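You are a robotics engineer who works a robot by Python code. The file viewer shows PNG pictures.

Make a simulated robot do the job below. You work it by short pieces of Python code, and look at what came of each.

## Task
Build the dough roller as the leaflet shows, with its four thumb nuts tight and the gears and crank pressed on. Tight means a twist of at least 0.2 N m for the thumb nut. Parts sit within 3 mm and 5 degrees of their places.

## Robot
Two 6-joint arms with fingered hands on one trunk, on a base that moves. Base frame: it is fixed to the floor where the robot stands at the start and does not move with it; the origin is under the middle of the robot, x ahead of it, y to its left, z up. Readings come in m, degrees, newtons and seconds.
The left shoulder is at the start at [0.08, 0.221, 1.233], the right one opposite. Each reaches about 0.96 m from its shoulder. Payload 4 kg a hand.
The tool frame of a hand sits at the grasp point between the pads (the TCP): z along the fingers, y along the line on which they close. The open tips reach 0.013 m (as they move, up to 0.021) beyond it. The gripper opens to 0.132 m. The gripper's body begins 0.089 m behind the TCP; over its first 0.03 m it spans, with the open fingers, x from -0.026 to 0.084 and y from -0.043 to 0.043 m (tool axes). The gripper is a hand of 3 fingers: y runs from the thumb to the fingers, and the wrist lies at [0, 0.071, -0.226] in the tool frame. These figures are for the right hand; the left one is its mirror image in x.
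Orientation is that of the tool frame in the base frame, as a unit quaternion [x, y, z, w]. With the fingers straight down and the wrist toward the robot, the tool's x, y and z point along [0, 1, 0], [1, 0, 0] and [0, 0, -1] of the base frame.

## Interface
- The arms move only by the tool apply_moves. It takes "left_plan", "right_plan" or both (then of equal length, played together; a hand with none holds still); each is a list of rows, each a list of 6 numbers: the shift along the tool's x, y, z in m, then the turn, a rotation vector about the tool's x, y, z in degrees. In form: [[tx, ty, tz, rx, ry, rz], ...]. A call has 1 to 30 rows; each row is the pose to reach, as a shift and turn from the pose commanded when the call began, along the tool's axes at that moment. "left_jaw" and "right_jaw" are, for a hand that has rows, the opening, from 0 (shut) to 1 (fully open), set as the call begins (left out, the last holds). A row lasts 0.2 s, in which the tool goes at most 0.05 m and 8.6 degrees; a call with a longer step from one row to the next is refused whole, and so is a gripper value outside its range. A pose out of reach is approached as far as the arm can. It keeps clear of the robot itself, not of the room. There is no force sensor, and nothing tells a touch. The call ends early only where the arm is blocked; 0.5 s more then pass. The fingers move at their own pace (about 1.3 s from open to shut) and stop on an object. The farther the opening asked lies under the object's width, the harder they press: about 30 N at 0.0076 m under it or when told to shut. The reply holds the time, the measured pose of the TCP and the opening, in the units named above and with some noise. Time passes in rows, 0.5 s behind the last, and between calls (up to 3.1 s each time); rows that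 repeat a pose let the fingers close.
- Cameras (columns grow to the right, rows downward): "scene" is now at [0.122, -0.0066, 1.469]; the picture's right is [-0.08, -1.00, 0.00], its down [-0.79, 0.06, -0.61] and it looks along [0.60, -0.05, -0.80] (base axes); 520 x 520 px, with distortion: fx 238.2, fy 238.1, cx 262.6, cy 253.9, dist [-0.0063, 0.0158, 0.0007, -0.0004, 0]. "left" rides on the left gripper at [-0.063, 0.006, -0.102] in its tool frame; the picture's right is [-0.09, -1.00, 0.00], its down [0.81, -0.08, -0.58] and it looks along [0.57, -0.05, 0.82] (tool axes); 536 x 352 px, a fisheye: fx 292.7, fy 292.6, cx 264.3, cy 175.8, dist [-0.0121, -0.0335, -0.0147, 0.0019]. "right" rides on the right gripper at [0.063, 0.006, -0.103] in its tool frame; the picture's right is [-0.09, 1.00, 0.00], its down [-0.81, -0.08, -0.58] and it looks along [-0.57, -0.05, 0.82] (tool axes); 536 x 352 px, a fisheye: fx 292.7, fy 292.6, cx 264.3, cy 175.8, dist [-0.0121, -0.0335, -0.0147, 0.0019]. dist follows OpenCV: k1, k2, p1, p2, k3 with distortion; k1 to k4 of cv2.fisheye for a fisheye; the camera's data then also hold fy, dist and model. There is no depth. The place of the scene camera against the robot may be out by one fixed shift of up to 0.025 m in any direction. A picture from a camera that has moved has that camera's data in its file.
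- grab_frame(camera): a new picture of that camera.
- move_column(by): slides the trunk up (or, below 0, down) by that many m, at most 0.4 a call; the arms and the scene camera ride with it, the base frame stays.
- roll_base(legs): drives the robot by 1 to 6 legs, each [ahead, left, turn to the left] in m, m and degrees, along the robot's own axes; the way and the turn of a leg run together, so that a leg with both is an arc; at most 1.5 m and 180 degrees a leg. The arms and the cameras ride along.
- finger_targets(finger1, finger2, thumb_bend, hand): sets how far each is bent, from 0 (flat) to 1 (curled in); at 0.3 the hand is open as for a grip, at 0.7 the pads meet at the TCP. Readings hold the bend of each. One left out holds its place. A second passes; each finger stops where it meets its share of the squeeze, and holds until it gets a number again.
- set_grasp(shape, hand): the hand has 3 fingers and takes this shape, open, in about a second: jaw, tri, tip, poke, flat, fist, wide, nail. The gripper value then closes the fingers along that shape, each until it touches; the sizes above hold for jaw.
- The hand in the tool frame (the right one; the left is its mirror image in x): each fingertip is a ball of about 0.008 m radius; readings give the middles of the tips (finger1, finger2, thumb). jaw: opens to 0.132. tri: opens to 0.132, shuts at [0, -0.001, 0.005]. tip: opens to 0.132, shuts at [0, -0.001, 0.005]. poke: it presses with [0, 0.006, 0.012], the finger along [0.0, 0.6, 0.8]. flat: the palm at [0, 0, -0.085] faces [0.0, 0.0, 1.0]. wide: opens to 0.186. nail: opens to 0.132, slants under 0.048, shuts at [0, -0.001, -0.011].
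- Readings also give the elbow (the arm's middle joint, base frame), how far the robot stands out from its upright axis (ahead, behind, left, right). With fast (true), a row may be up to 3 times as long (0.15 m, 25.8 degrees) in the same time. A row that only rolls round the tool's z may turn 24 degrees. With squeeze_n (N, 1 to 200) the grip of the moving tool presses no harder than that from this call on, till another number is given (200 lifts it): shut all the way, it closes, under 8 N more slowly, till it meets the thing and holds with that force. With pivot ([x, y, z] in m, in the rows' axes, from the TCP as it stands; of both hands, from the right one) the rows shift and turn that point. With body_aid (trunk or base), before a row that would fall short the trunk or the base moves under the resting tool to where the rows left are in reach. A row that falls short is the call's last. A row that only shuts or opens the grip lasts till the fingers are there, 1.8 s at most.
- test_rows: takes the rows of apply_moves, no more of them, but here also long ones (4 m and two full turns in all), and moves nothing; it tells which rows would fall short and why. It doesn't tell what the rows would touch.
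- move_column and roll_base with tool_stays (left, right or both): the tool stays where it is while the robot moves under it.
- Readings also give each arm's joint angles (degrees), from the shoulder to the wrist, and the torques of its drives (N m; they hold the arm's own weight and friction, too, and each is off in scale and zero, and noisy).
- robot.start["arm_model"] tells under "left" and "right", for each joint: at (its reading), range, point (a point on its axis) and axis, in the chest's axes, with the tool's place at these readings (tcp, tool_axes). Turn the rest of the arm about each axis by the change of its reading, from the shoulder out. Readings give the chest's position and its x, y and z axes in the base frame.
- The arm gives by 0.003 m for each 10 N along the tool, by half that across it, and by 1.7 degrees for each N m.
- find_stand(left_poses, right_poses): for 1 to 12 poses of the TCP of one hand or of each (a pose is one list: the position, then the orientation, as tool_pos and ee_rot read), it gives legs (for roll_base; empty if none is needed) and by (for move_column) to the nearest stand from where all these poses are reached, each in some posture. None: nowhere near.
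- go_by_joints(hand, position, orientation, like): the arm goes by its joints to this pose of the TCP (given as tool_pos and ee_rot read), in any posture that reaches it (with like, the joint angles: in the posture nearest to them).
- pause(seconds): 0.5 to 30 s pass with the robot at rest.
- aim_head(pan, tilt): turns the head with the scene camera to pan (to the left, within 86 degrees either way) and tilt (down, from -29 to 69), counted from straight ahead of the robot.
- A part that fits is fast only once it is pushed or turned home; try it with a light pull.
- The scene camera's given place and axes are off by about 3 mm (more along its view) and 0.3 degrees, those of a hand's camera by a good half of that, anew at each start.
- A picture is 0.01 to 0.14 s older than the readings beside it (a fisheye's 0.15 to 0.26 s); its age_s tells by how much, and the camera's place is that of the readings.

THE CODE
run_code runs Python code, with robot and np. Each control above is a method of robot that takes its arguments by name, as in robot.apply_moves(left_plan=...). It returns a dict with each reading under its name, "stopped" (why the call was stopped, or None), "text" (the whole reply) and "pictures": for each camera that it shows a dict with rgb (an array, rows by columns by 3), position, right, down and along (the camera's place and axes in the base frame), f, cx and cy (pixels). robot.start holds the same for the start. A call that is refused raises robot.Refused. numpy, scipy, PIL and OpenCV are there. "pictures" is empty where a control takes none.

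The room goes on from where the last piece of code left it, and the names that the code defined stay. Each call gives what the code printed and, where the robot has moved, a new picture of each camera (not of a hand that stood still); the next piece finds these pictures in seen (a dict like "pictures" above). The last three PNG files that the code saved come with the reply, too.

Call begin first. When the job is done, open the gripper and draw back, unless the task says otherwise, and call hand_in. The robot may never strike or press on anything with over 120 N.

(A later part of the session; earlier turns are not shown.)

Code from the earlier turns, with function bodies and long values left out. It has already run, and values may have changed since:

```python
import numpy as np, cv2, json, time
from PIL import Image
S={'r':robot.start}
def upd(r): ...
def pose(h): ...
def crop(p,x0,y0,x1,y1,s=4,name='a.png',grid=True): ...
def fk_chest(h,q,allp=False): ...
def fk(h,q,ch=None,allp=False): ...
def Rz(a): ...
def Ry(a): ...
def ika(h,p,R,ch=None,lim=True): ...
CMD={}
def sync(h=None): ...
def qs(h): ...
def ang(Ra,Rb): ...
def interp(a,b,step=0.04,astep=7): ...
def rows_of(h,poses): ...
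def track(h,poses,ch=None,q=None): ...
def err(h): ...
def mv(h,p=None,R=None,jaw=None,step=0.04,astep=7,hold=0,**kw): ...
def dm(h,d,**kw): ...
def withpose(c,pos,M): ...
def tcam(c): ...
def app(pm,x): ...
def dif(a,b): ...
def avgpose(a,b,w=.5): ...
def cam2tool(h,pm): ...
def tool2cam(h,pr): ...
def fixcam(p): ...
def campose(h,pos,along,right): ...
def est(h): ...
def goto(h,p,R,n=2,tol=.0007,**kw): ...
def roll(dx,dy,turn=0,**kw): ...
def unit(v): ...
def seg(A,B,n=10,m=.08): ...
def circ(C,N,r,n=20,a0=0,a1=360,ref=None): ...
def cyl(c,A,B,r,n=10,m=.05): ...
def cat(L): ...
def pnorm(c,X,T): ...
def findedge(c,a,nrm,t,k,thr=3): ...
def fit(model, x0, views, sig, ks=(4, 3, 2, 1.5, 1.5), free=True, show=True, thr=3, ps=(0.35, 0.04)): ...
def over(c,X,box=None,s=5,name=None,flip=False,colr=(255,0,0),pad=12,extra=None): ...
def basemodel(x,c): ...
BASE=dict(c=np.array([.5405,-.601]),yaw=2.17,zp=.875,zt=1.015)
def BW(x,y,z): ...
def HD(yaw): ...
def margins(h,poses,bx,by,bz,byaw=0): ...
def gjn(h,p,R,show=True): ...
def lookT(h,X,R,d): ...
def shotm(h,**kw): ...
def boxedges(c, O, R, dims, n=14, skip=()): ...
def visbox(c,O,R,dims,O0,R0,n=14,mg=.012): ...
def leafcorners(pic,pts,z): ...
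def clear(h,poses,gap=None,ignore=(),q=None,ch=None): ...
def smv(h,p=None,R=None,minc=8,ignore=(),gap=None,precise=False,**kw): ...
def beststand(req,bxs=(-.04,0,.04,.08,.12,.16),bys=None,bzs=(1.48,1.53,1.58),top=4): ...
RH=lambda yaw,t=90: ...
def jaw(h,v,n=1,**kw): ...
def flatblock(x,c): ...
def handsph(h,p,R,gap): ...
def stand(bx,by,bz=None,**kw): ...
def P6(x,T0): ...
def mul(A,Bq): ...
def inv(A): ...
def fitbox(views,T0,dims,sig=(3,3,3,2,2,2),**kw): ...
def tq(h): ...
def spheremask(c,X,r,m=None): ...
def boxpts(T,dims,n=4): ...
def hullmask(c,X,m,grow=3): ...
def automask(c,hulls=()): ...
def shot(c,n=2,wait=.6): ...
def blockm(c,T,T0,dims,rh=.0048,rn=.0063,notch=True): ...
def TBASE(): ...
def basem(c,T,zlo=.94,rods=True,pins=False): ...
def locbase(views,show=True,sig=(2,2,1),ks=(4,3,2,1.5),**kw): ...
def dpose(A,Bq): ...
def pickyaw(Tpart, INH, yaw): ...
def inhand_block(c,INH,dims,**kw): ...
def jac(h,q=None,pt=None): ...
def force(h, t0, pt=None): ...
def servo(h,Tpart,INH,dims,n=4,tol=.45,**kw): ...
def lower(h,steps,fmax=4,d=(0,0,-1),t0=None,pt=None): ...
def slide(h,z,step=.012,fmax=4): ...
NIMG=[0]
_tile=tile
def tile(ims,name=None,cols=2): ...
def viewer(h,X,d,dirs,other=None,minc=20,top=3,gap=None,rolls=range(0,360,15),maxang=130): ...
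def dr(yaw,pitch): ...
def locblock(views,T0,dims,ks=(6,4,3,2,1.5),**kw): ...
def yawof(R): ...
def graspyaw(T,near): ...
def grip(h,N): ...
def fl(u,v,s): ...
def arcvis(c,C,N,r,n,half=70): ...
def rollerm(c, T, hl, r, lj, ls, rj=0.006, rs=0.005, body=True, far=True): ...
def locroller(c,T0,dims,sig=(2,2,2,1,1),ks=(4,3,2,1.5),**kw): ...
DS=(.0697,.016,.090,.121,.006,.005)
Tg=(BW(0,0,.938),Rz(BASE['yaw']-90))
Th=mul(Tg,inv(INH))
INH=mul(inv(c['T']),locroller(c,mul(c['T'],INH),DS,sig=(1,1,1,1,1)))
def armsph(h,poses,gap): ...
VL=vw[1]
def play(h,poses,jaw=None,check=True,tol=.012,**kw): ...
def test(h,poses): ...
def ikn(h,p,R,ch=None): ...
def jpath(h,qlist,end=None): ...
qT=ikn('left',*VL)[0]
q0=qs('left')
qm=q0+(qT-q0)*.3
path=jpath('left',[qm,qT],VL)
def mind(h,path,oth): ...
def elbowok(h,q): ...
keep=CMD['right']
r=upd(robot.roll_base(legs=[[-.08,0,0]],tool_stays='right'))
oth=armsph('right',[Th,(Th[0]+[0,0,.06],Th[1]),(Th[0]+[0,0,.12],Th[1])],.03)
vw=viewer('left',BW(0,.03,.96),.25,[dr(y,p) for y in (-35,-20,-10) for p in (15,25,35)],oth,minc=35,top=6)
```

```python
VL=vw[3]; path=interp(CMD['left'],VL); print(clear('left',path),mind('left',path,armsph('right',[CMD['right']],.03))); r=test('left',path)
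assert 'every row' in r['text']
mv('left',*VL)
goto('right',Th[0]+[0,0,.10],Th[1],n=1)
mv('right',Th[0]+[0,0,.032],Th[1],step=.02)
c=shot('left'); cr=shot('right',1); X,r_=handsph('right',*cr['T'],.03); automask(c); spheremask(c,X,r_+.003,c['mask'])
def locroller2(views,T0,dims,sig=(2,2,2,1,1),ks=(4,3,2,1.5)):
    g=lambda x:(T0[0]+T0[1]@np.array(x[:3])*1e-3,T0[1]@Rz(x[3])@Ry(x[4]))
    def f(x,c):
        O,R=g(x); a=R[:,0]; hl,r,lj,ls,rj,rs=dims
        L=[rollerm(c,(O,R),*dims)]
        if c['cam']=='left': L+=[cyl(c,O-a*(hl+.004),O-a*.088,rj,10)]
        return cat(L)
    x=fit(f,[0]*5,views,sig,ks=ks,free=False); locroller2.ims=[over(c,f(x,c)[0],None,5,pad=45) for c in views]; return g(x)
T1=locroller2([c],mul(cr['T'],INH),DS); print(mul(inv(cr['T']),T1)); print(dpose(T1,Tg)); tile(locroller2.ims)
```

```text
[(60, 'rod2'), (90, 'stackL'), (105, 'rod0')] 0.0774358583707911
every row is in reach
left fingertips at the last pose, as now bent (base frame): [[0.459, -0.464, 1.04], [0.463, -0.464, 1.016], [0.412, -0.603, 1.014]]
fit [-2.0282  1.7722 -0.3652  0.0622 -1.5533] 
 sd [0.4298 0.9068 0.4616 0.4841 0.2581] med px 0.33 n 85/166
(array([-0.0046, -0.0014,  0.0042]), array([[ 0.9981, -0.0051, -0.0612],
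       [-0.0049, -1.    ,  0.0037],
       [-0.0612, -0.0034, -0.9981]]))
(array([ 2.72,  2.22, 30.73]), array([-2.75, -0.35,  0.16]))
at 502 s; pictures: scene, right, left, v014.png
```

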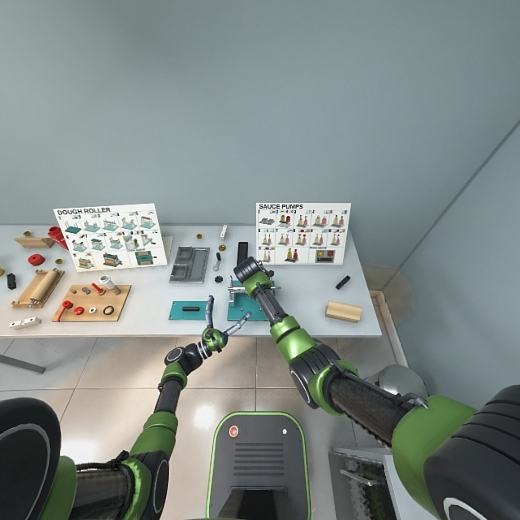

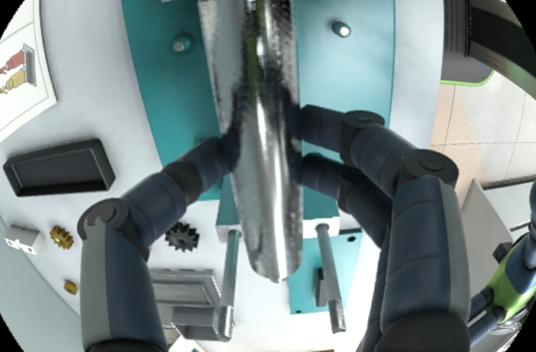

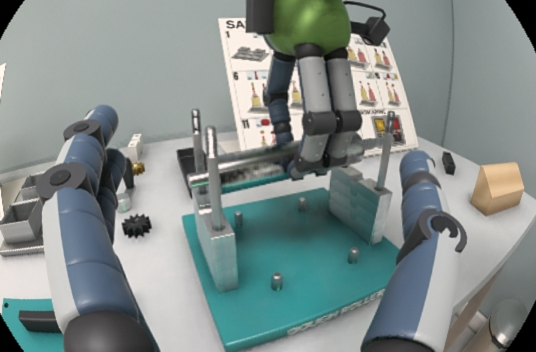

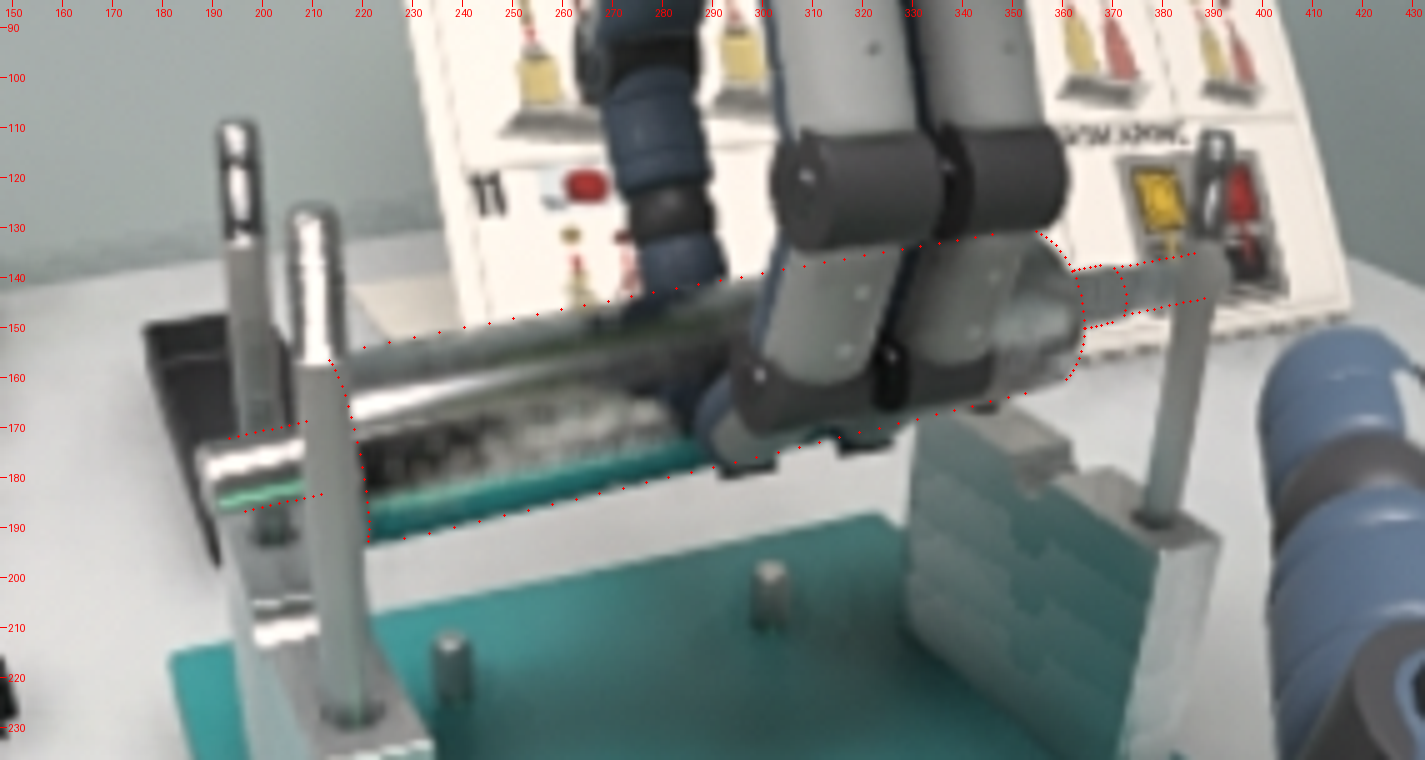

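```python
smv('left',CMD['left'][0]+[-.005,-.05,0])
def meas_roller(INH,dims,sig=(2,2,2,1,1)):
    c=shot('left'); cr=automask(shot('right',2,.5)); X,r_=handsph('right',*cr['T'],.03); automask(c); spheremask(c,X,r_+.003,c['mask'])
    hull=boxpts(mul(cr['T'],INH),(.25,.034,.034)); cb=dict(c); cb['mask']=hullmask(c,hull,c['mask'].copy())
    Tl=locbase([cb],False,zlo=.985)[0]; print('left cam corr',dpose(Tl,c['T']))
    c=withpose(c,*tool2cam('left',Tl))
    T1=locroller2([c,cr],mul(cr['T'],INH),dims,sig); meas_roller.c=(c,cr); CMD['right']=cr['T']
    return mul(inv(cr['T']),T1),T1
INH=(np.array([-.0035,.0006,.004]),mul(inv(cr['T']),T1)[1])
Th=mul(Tg,inv(INH)); mv('right',Th[0]+[0,0,.028],Th[1])
INH,T1=meas_roller(INH,DS); print(INH,dpose(T1,Tg)); c=meas_roller.c[0]
tile([locroller2.ims[0],crop(c,200,260,460,352,5.5,None)],cols=1)
```

```text
left cam corr (array([-0.75, -1.34,  0.18]), array([ 0.  , -0.02,  0.19]))
fit [-0.6141  0.3532  0.1029 -0.2436 -0.3167] 
 sd [0.1394 0.0458 0.0863 0.0582 0.0779] med px 0.29 n 171/312
(array([-0.0041,  0.0003,  0.0039]), array([[ 0.9978, -0.0009, -0.0667],
       [-0.0006, -1.    ,  0.0037],
       [-0.0667, -0.0037, -0.9978]])) (array([ 0.28,  1.72, 27.57]), array([-0.68, -0.21, -0.11]))
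at 505 s; pictures: scene, right, left, v015.png
```

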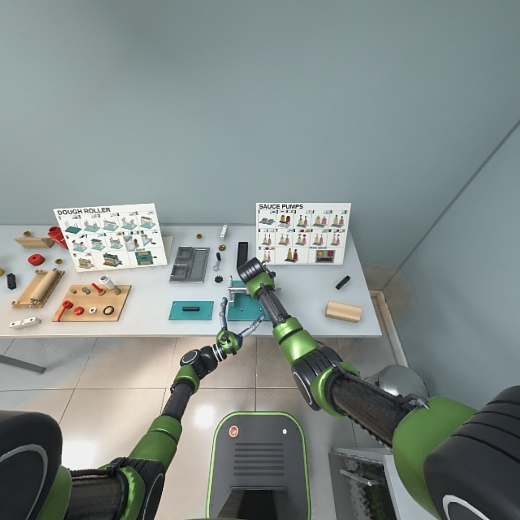

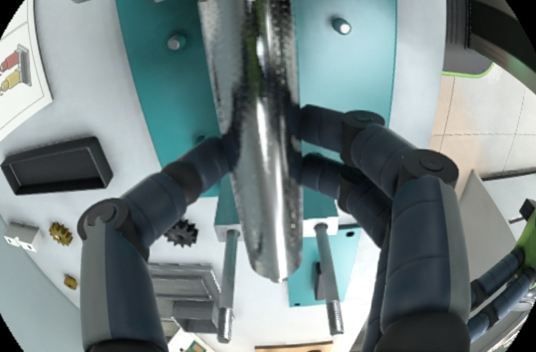

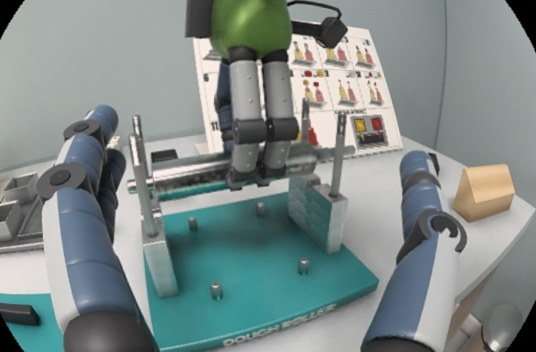

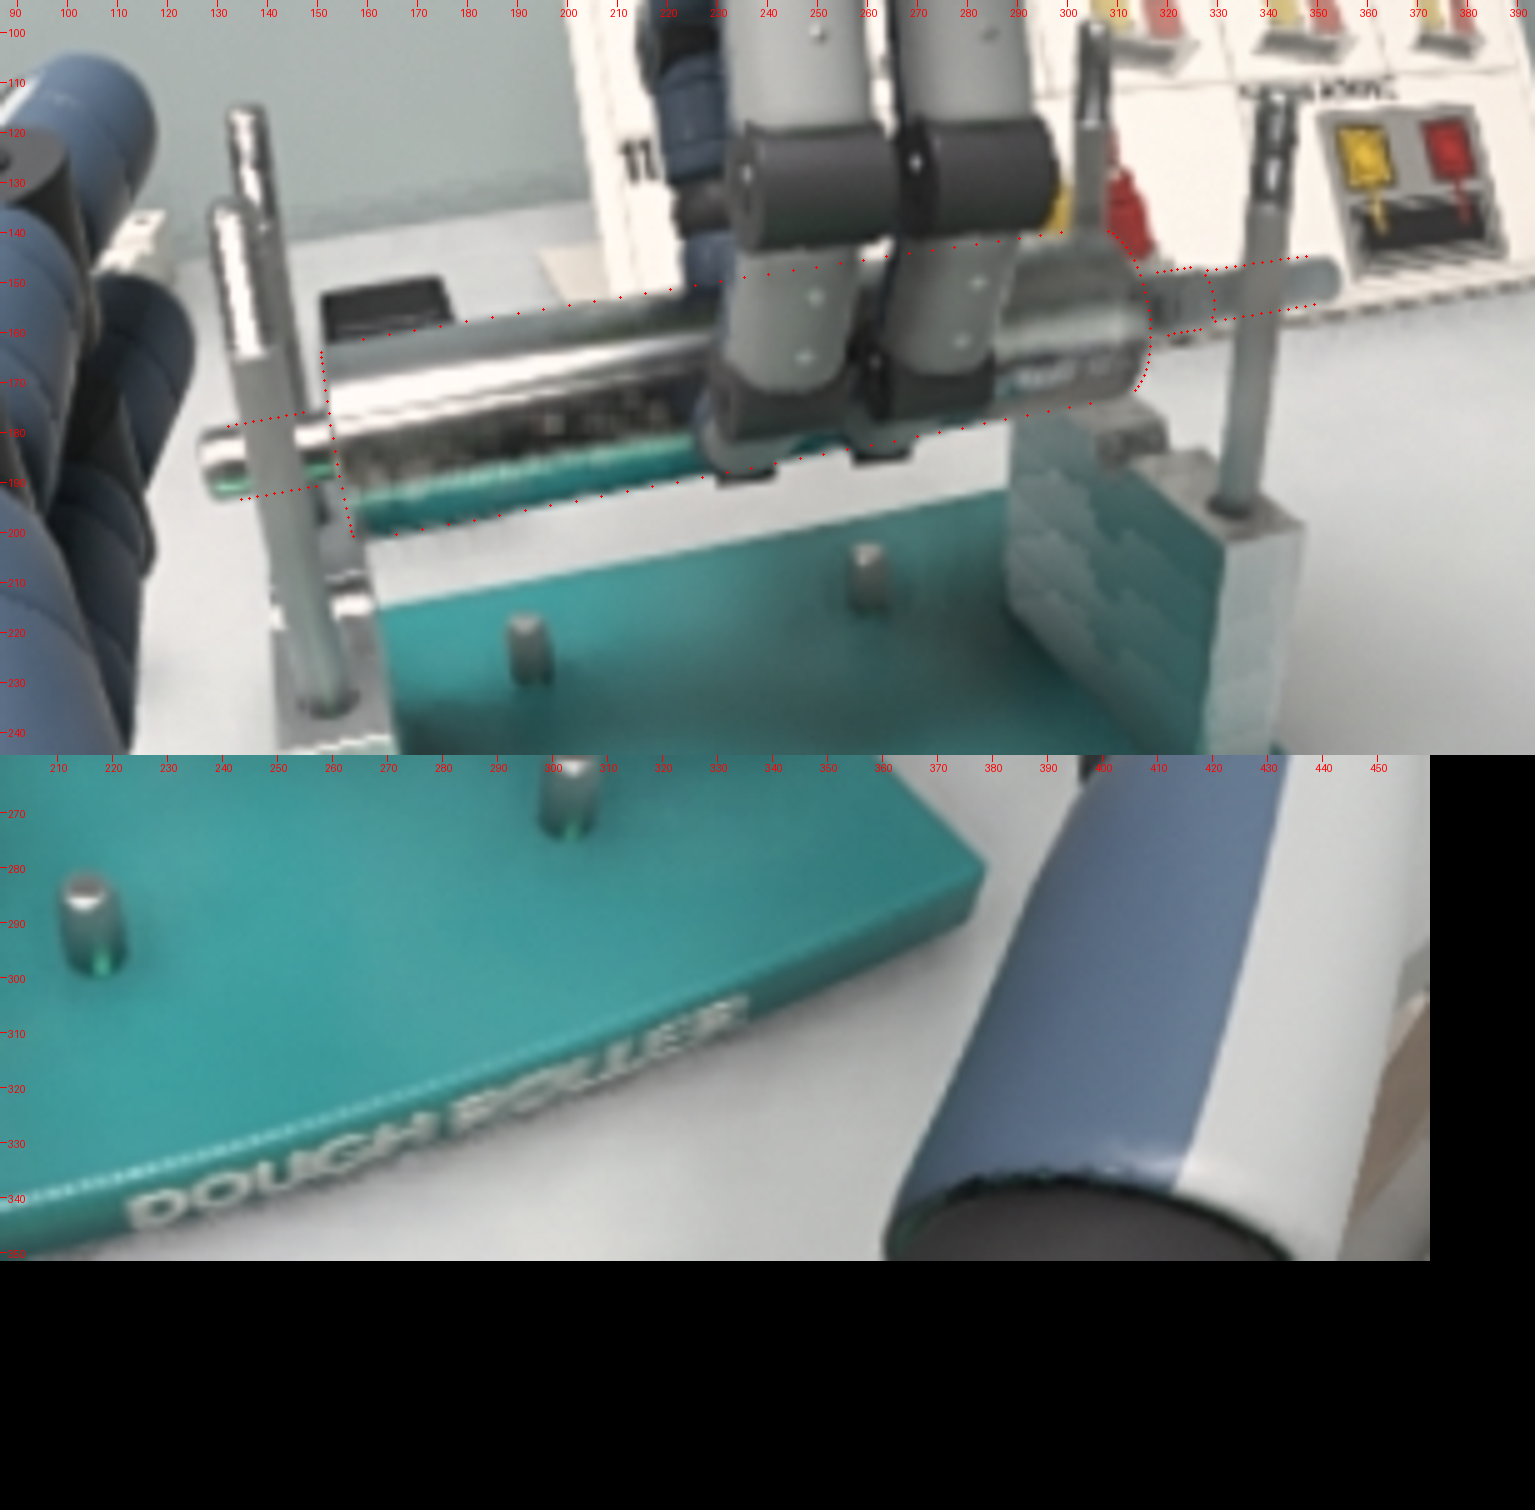

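```python
for it in range(3):
    Th=mul(Tg,inv(INH)); mv('right',Th[0]+[0,0,.0195],Th[1],step=.005)
    INH,T1=meas_roller(INH,DS,(1,1,1,.5,.5)); e=dpose(T1,Tg); print(e)
    if np.abs(e[0][:2]).max()<.5 and np.abs(e[1][[0,2]]).max()<.4: break
tile([locroller2.ims[0]])
```

```text
left cam corr (array([-0.56, -1.45, -0.12]), array([0.  , 0.01, 0.22]))
fit [-1.0657  0.1697 -1.1249  0.1693  0.2423] 
 sd [0.115  0.0566 0.0835 0.0667 0.071 ] med px 0.30 n 177/312
(array([ 0.19,  0.52, 19.8 ]), array([ 0.53, -0.02,  0.06]))
left cam corr (array([-0.61, -1.35, -0.16]), array([0.01, 0.01, 0.23]))
fit [ 0.697  -0.0809 -0.4723  0.0747 -0.0117] 
 sd [0.1282 0.06   0.092  0.0702 0.0753] med px 0.37 n 176/312
(array([-0.69,  0.27, 19.67]), array([-0.02,  0.11,  0.16]))
left cam corr (array([-0.57, -1.25, -0.17]), array([0.01, 0.01, 0.19]))
fit [-0.1976  0.0291  0.7379 -0.1018  0.0571] 
 sd [0.1193 0.0527 0.0801 0.0646 0.0697] med px 0.26 n 178/312
(array([-0.45, -0.03, 19.71]), array([-0.07,  0.08,  0.05]))
at 510 s; pictures: scene, right, v016.png
```

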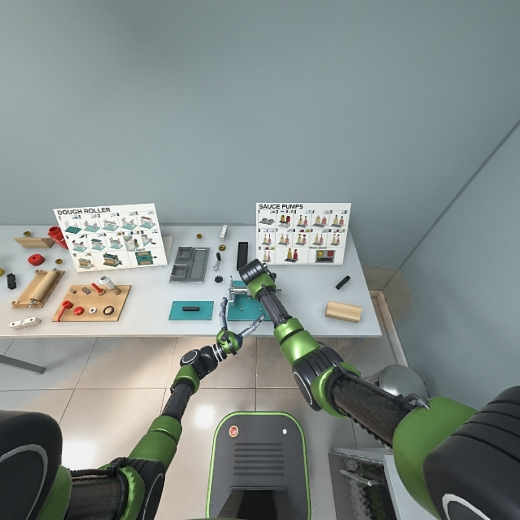

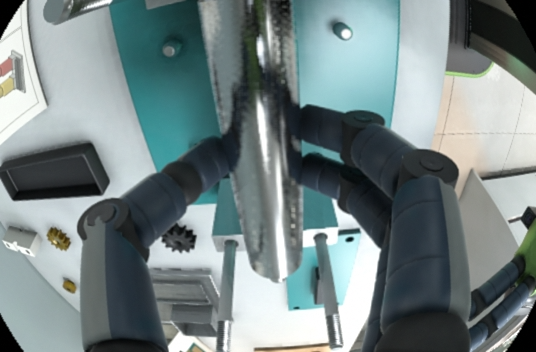

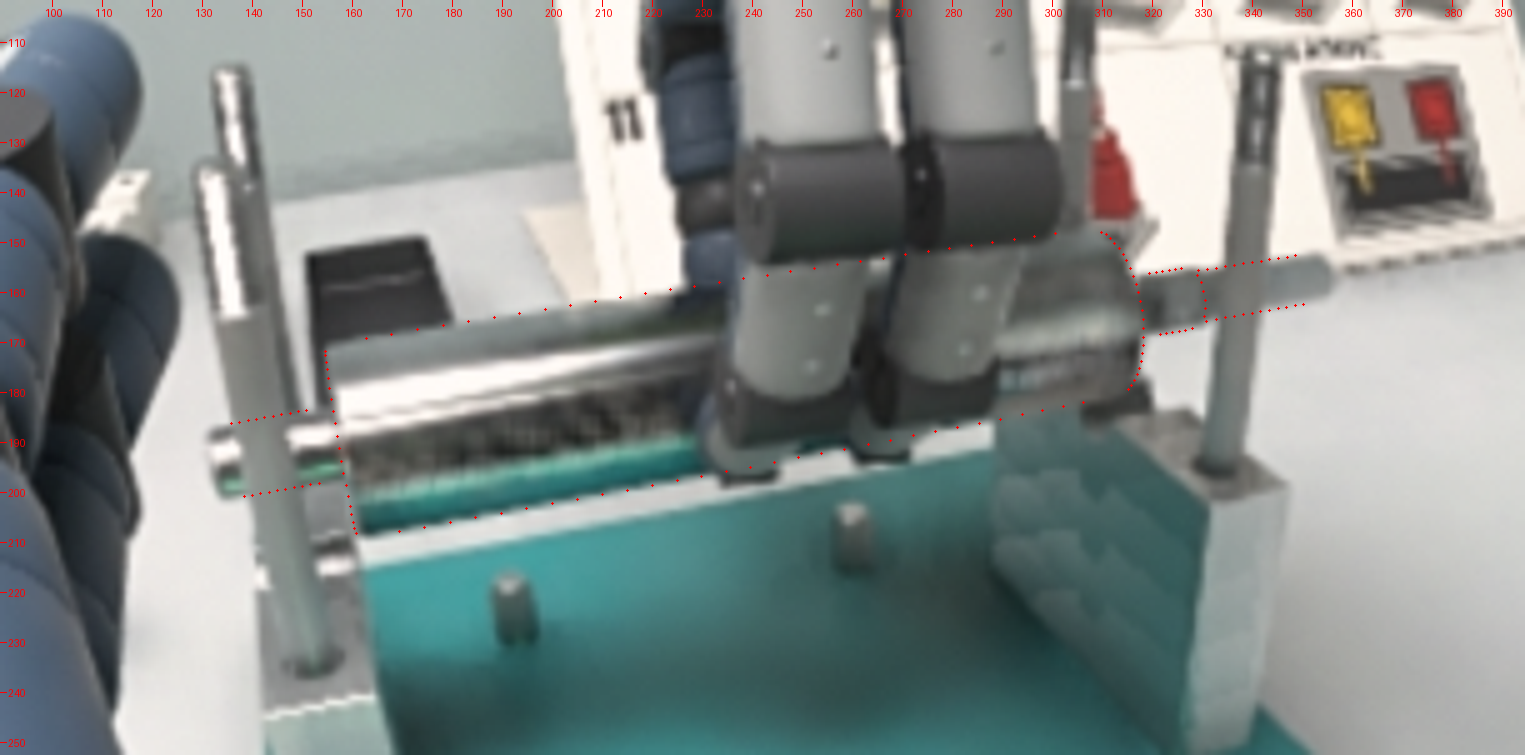

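```python
dm('right',[.0003,0,-.002]); ok=lower('right',[.003,.003,.003,.003,.002,.002,.001,.001,.001,.001],fmax=3)
INH,T1=meas_roller(INH,DS,(1,1,1,.5,.5)); print(dpose(T1,Tg)); tile([locroller2.ims[0]])
```

```text
z 0.9573 err [-1.1  0.6 -0.2] F [-0.1  0.2  0.9] [-0.13  0.02 -0.11]
z 0.9543 err [-1.2 -1.4  1.5] F [ 0.3 -0.4  2. ] [ 0.03  0.09 -0.01]
z 0.9513 err [-0.9 -1.5  0.9] F [ 0.4 -0.3  1.2] [ 0.    0.06 -0.01]
z 0.9483 err [-0.3 -0.3  1.5] F [-1.  -0.8  4.4] [ 0.01  0.01 -0.01]
contact
left cam corr (array([-0.53, -1.12, -0.5 ]), array([0.01, 0.03, 0.11]))
fit [ 1.331   0.1255 -1.1251 -0.0545 -0.0807] 
 sd [0.1725 0.0672 0.1593 0.095  0.1248] med px 0.46 n 121/312
(array([ 0.28, -1.79,  5.87]), array([-0.25,  0.02, -0.12]))
at 514 s; pictures: scene, right, v017.png
```

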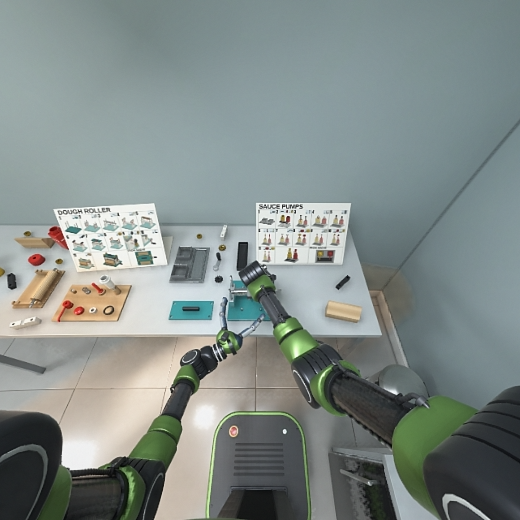

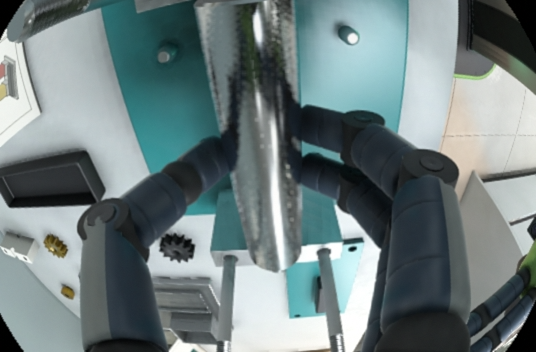

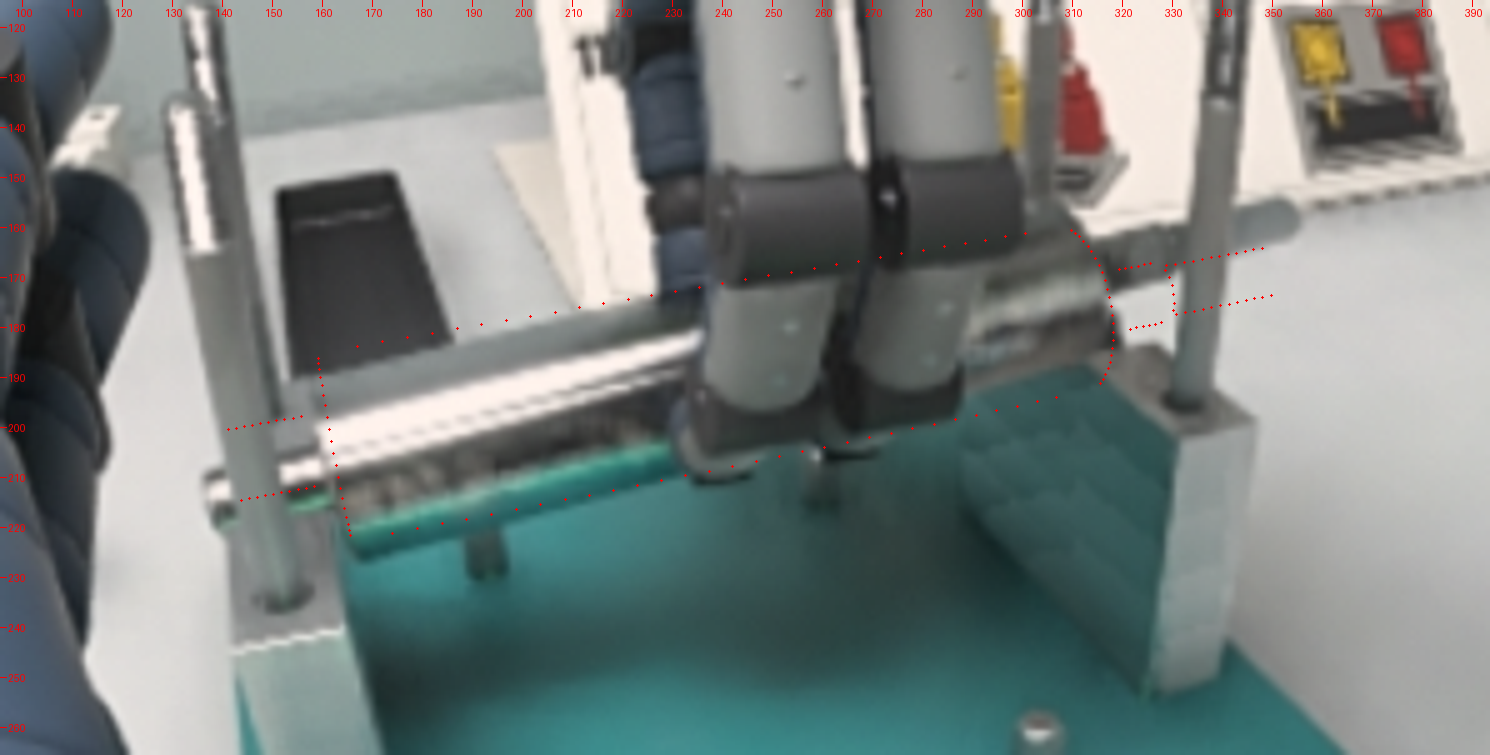

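```python
dm('right',[0,0,.022],step=.006)
I0=(np.array([-.0035,.0005,.0035]),INH[1]@Ry(-4.5))
INH,T1=meas_roller(I0,DS,(2,1,2,.5,3)); print(INH,dpose(T1,Tg)); im1=locroller2.ims[0]
c=meas_roller.c[0]; c=dict(c); c['mask']=hullmask(c,boxpts(T1,(.25,.034,.034)),c['mask'].copy())
TLB={}
ims=[]
for s in (1,-1):
    T0=(BW(0,.08*s,.908),Rz(BASE['yaw'])); g=lambda x:(T0[0]+T0[1]@[x[0]*1e-3,x[1]*1e-3,x[3]*1e-3],T0[1]@Rz(x[2]))
    f=lambda x,c: visbox(c,*g(x),(.084,.018,.06),*T0,mg=.004)
    x=fit(f,[0,0,0,0],[c],[.6,1,1,.3],free=False,ks=(3,2,1.5)); ims.append(over(c,f(x,c)[0],None,5))
tile([im1]+ims,cols=2)
```

```text
left cam corr (array([ 1.29,  3.28, -0.06]), array([-0.  ,  0.  , -1.44]))
fit [-1.1732 -0.1206  2.73   -0.9834 -0.6434] 
 sd [0.0966 0.0582 0.1178 0.0709 0.0947] med px 0.37 n 157/312
(array([-0.005 ,  0.0006,  0.001 ]), array([[ 0.9882,  0.0146, -0.1523],
       [ 0.0153, -0.9999,  0.0037],
       [-0.1522, -0.006 , -0.9883]])) (array([-1.26, -0.63, 31.86]), array([-5.25, -0.13, -1.  ]))
fit [ 1.4209  0.2932 -1.2657  0.3289] 
 sd [0.3442 0.4261 0.6142 0.2474] med px 0.24 n 65/98
fit [ 0.6946  0.9856 -1.5814 -0.0262] 
 sd [0.3122 0.2575 0.2364 0.2424] med px 0.20 n 90/126
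at 517 s; pictures: scene, right
```

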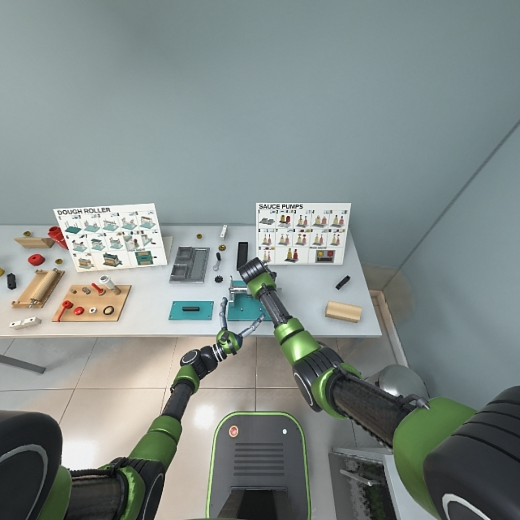

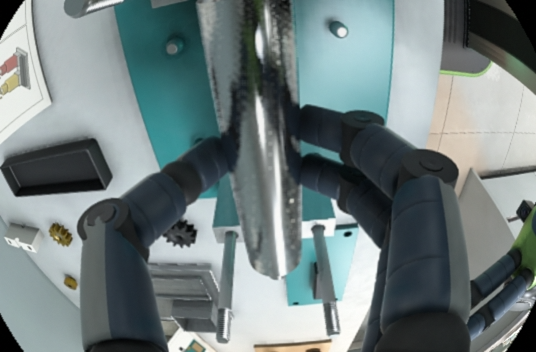

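```python
def tile(ims,name=None,cols=2):
    NIMG[0]+=1; n='v%03d.png'%NIMG[0]; _tile(ims,n,cols); I=Image.open(n); s=1950/max(I.size)
    if s<1: I.resize((int(I.width*s),int(I.height*s)),Image.LANCZOS).save(n)
STACK={1:.938,-1:.938}
def stackmask(c):
    for s in (1,-1):
        zt=STACK[s]; hullmask(c,boxpts((BW(0,.08*s,(zt+.878)/2),Rz(BASE['yaw'])),(.084,.019,zt-.878)),c['mask'],2)
    return c
c=shot('left'); cr=automask(shot('right',2,.5)); X,r_=handsph('right',*cr['T'],.03); automask(c); spheremask(c,X,r_+.003,c['mask'])
cb=dict(c); cb['mask']=hullmask(c,boxpts(mul(cr['T'],INH),(.25,.034,.034)),c['mask'].copy()); stackmask(cb)
Tl=locbase([cb],True,zlo=.94,sig=(1,1,.2),ks=(3,2,1.5))[0]; print(dpose(Tl,c['T']))
mm=cb['rgb'].copy(); mm[cb['mask']==0]//=2; d=dict(fit.views[0]); d['rgb']=mm
tile([over(d,basem(d,locbase.T,.94)[0],(90,70,420,352),5)])
```

```text
fit [ 1.1894  0.3793 -0.1257] 
 sd [0.3825 0.3796 0.1096] med px 0.18 n 94/232
(array([-1.38, -0.67, -0.15]), array([0.  , 0.01, 0.13]))
at 518 s; pictures: scene, v019.png
```

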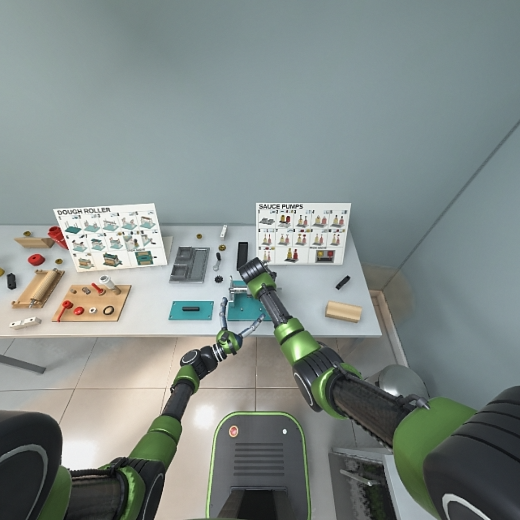

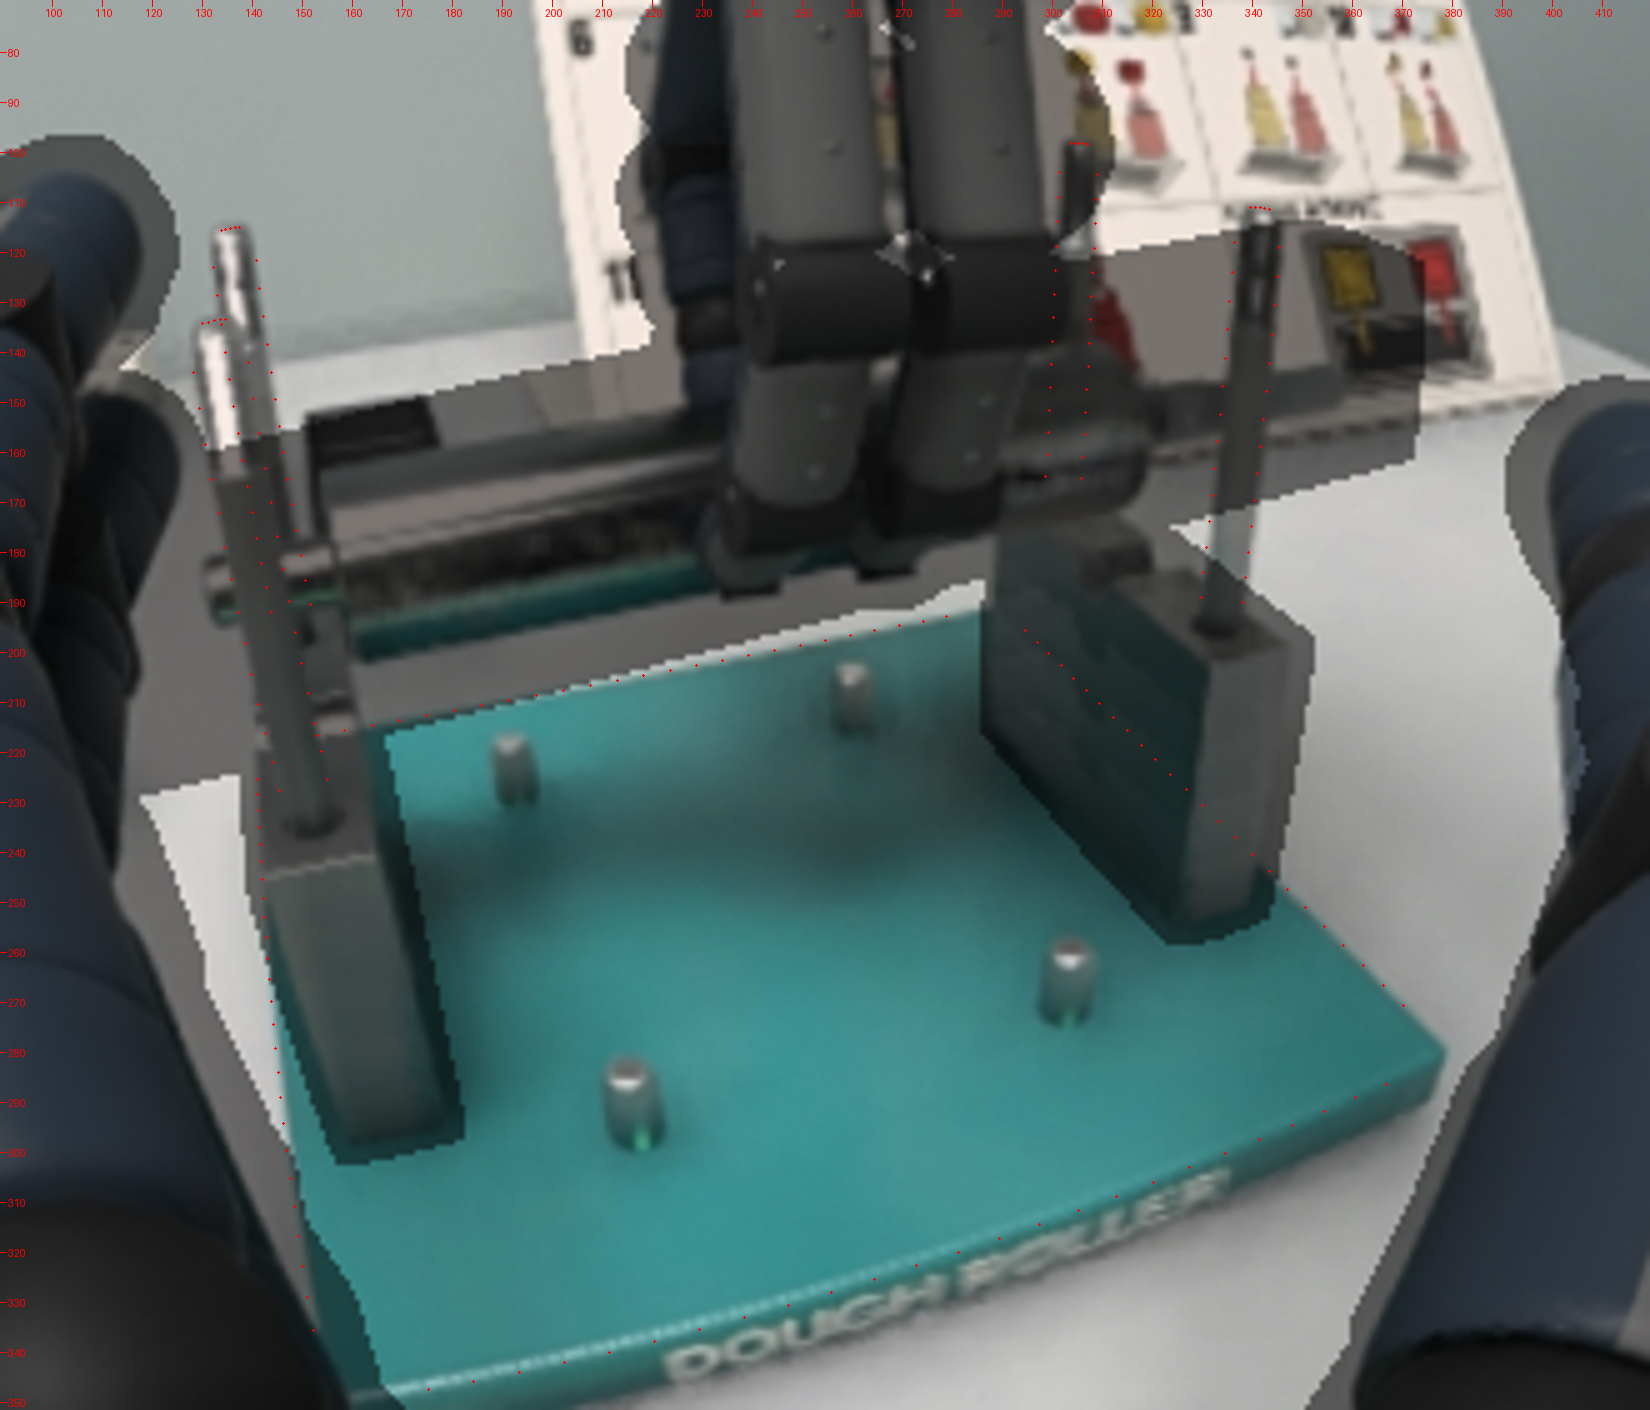

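```python
LCAM=tool2cam('left',Tl)
def meas_roller(INH,dims,sig=(2,2,2,1,1),ks=(4,3,2,1.5)):
    c=shot('left'); cr=automask(shot('right',2,.5)); X,r_=handsph('right',*cr['T'],.03); automask(c); spheremask(c,X,r_+.003,c['mask'])
    c=withpose(c,*LCAM)
    T1=locroller2([c,cr],mul(cr['T'],INH),dims,sig,ks); meas_roller.c=(c,cr); CMD['right']=cr['T']
    return mul(inv(cr['T']),T1),T1
I0=(np.array([-.004,.0004,.0035]),Ry(4.5)@np.diag([1,-1,-1.]))
INH,T1=meas_roller(I0,DS,(2,1,2,.5,2),(6,4,3,2,1.5)); print(INH,dpose(T1,Tg)); im1=locroller2.ims[0]
def locstack(c,zc,hz,T1):
    c=dict(c); c['mask']=hullmask(c,boxpts(T1,(.2,.03,.03)),c['mask'].copy(),1); ims=[]; out={}
    for s in (1,-1):
        T0=(BW(0,.08*s,zc),Rz(BASE['yaw'])); g=lambda x:(T0[0]+T0[1]@[x[0]*1e-3,x[1]*1e-3,x[3]*1e-3],T0[1]@Rz(x[2]))
        f=lambda x,c: visbox(c,*g(x),(.0838,.0178,hz),*T0,mg=.004)
        out[s]=fit(f,[0,0,0,0],[c],[.5,1,.7,.3],free=False,ks=(3,2,1.5)); ims.append(over(c,f(out[s],c)[0],None,5))
    return out,ims
o,ims=locstack(meas_roller.c[0],.908,.06,T1)
tile([im1]); tile(ims)
```

```text
fit [-0.8308  0.4895 -1.0165 -0.0812 -0.6911] 
 sd [0.0824 0.0479 0.0786 0.0583 0.0671] med px 0.24 n 178/312
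(array([-0.0047, -0.0001,  0.0046]), array([[ 0.9959,  0.0014, -0.0905],
       [ 0.0014, -1.    , -0.    ],
       [-0.0905, -0.0001, -0.9959]])) (array([-0.56, -0.69, 28.13]), array([-1.69,  0.26, -0.23]))
fit [-0.5242  0.1672  0.9167 -0.0741] 
 sd [0.3237 0.138  0.2146 0.2363] med px 0.39 n 93/126
fit [0.43   0.356  0.0045 0.0526] 
 sd [0.3007 0.2432 0.2311 0.2321] med px 0.21 n 88/126
at 519 s; pictures: scene, v020.png, v021.png
```

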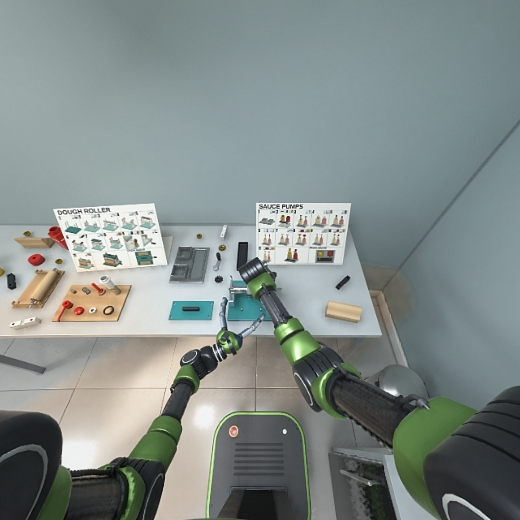

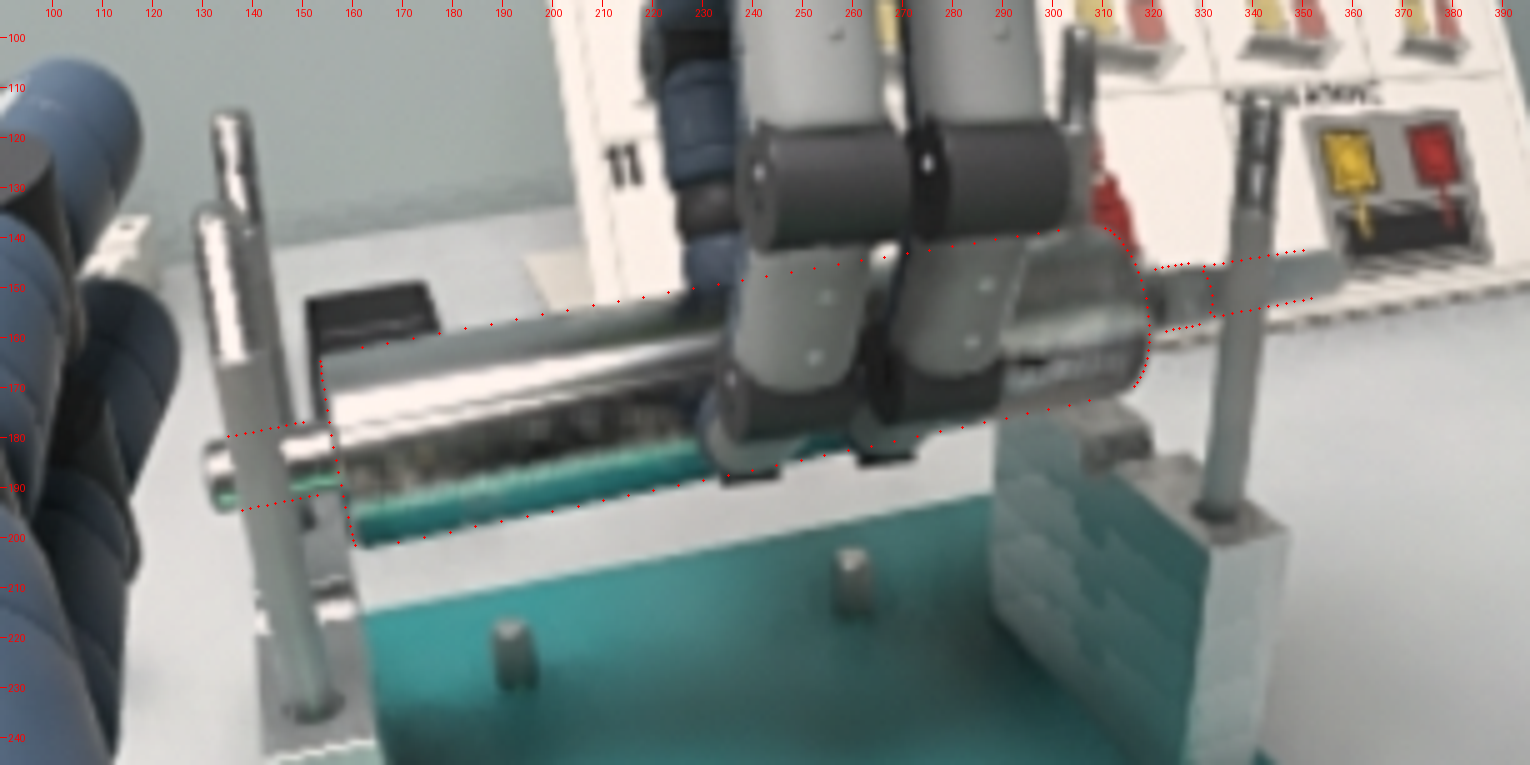

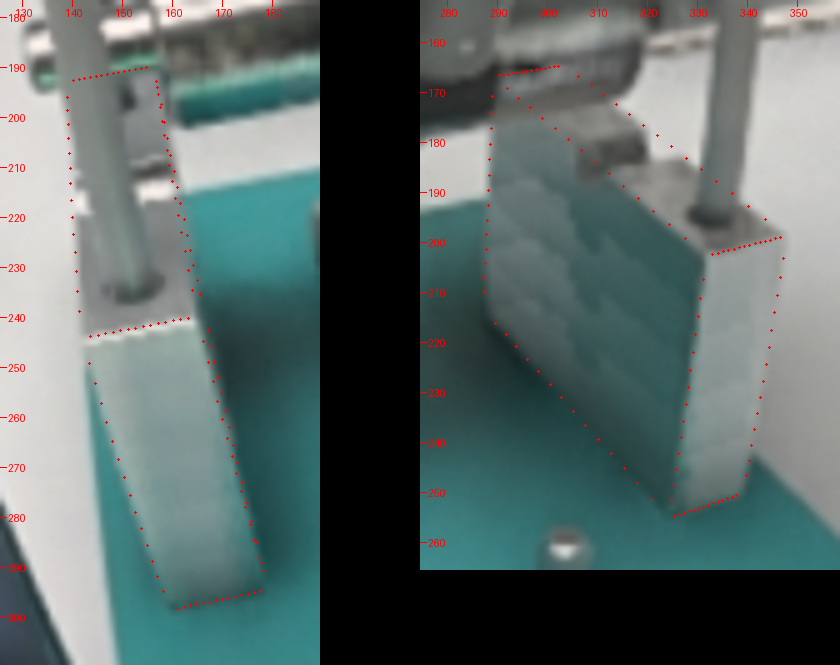

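```python
Tg2=(Tg[0]+[0,.0003,0],Tg[1])
def descend_roller(INH,Tg2,dims,hs,tol=.45):
    for hgt in hs:
        for it in range(4):
            Th=mul(Tg2,inv(INH)); mv('right',Th[0]+[0,0,hgt],Th[1],step=.005)
            INH,T1=meas_roller(INH,dims,(1,.7,1,.5,1)); e=dpose(T1,Tg2); print(hgt,e,tq('right'))
            if abs(e[1][0])>1.2 and hgt<.017: print('tilt!'); return INH,False
            if abs(e[0][1])<tol and abs(e[0][0])<.8 and abs(e[1][0])<.5: break
    return INH,True
import io,contextlib
def quiet(f,*a,**k):
    b=io.StringIO()
    try:
        with contextlib.redirect_stdout(b): r=f(*a,**k)
    finally: print('\n'.join(l for l in b.getvalue().split('\n') if l and not l.startswith('fit') and not l.startswith(' sd')))
    return r
INH,ok=quiet(descend_roller,INH,Tg2,DS,[.0175,.015,.012]); tile([locroller2.ims[0]])
```

```text
0.0175 (array([ 0.06,  0.43, 17.74]), array([ 0.06,  0.03, -0.34])) [ 0.41 15.77  0.19  7.35 -0.28  0.58 -0.06]
0.015 (array([ 0.26, -0.74, 15.2 ]), array([ 0.46,  0.06, -0.45])) [ 0.5  15.48  0.41  7.24 -0.3   0.56 -0.03]
0.015 (array([ 0.79, -0.49, 14.4 ]), array([-0.03, -0.38,  0.09])) [ 0.62 15.52  0.14  7.37 -0.3   0.54 -0.05]
0.015 (array([-0.79,  0.54, 15.19]), array([-0.43,  0.1 ,  0.25])) [ 0.56 15.49  0.08  7.35 -0.32  0.54 -0.12]
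0.015 (array([ 0.8 , -0.19, 14.71]), array([-0.13,  0.26,  0.22])) [ 0.55 15.62  0.2   7.3  -0.31  0.58 -0.09]
0.012 (array([ 0.48, -0.32, 11.18]), array([ 0.47, -0.03, -0.05])) [ 0.44 15.92  0.43  7.41 -0.21  0.6  -0.09]
at 530 s; pictures: scene, right, v022.png
```

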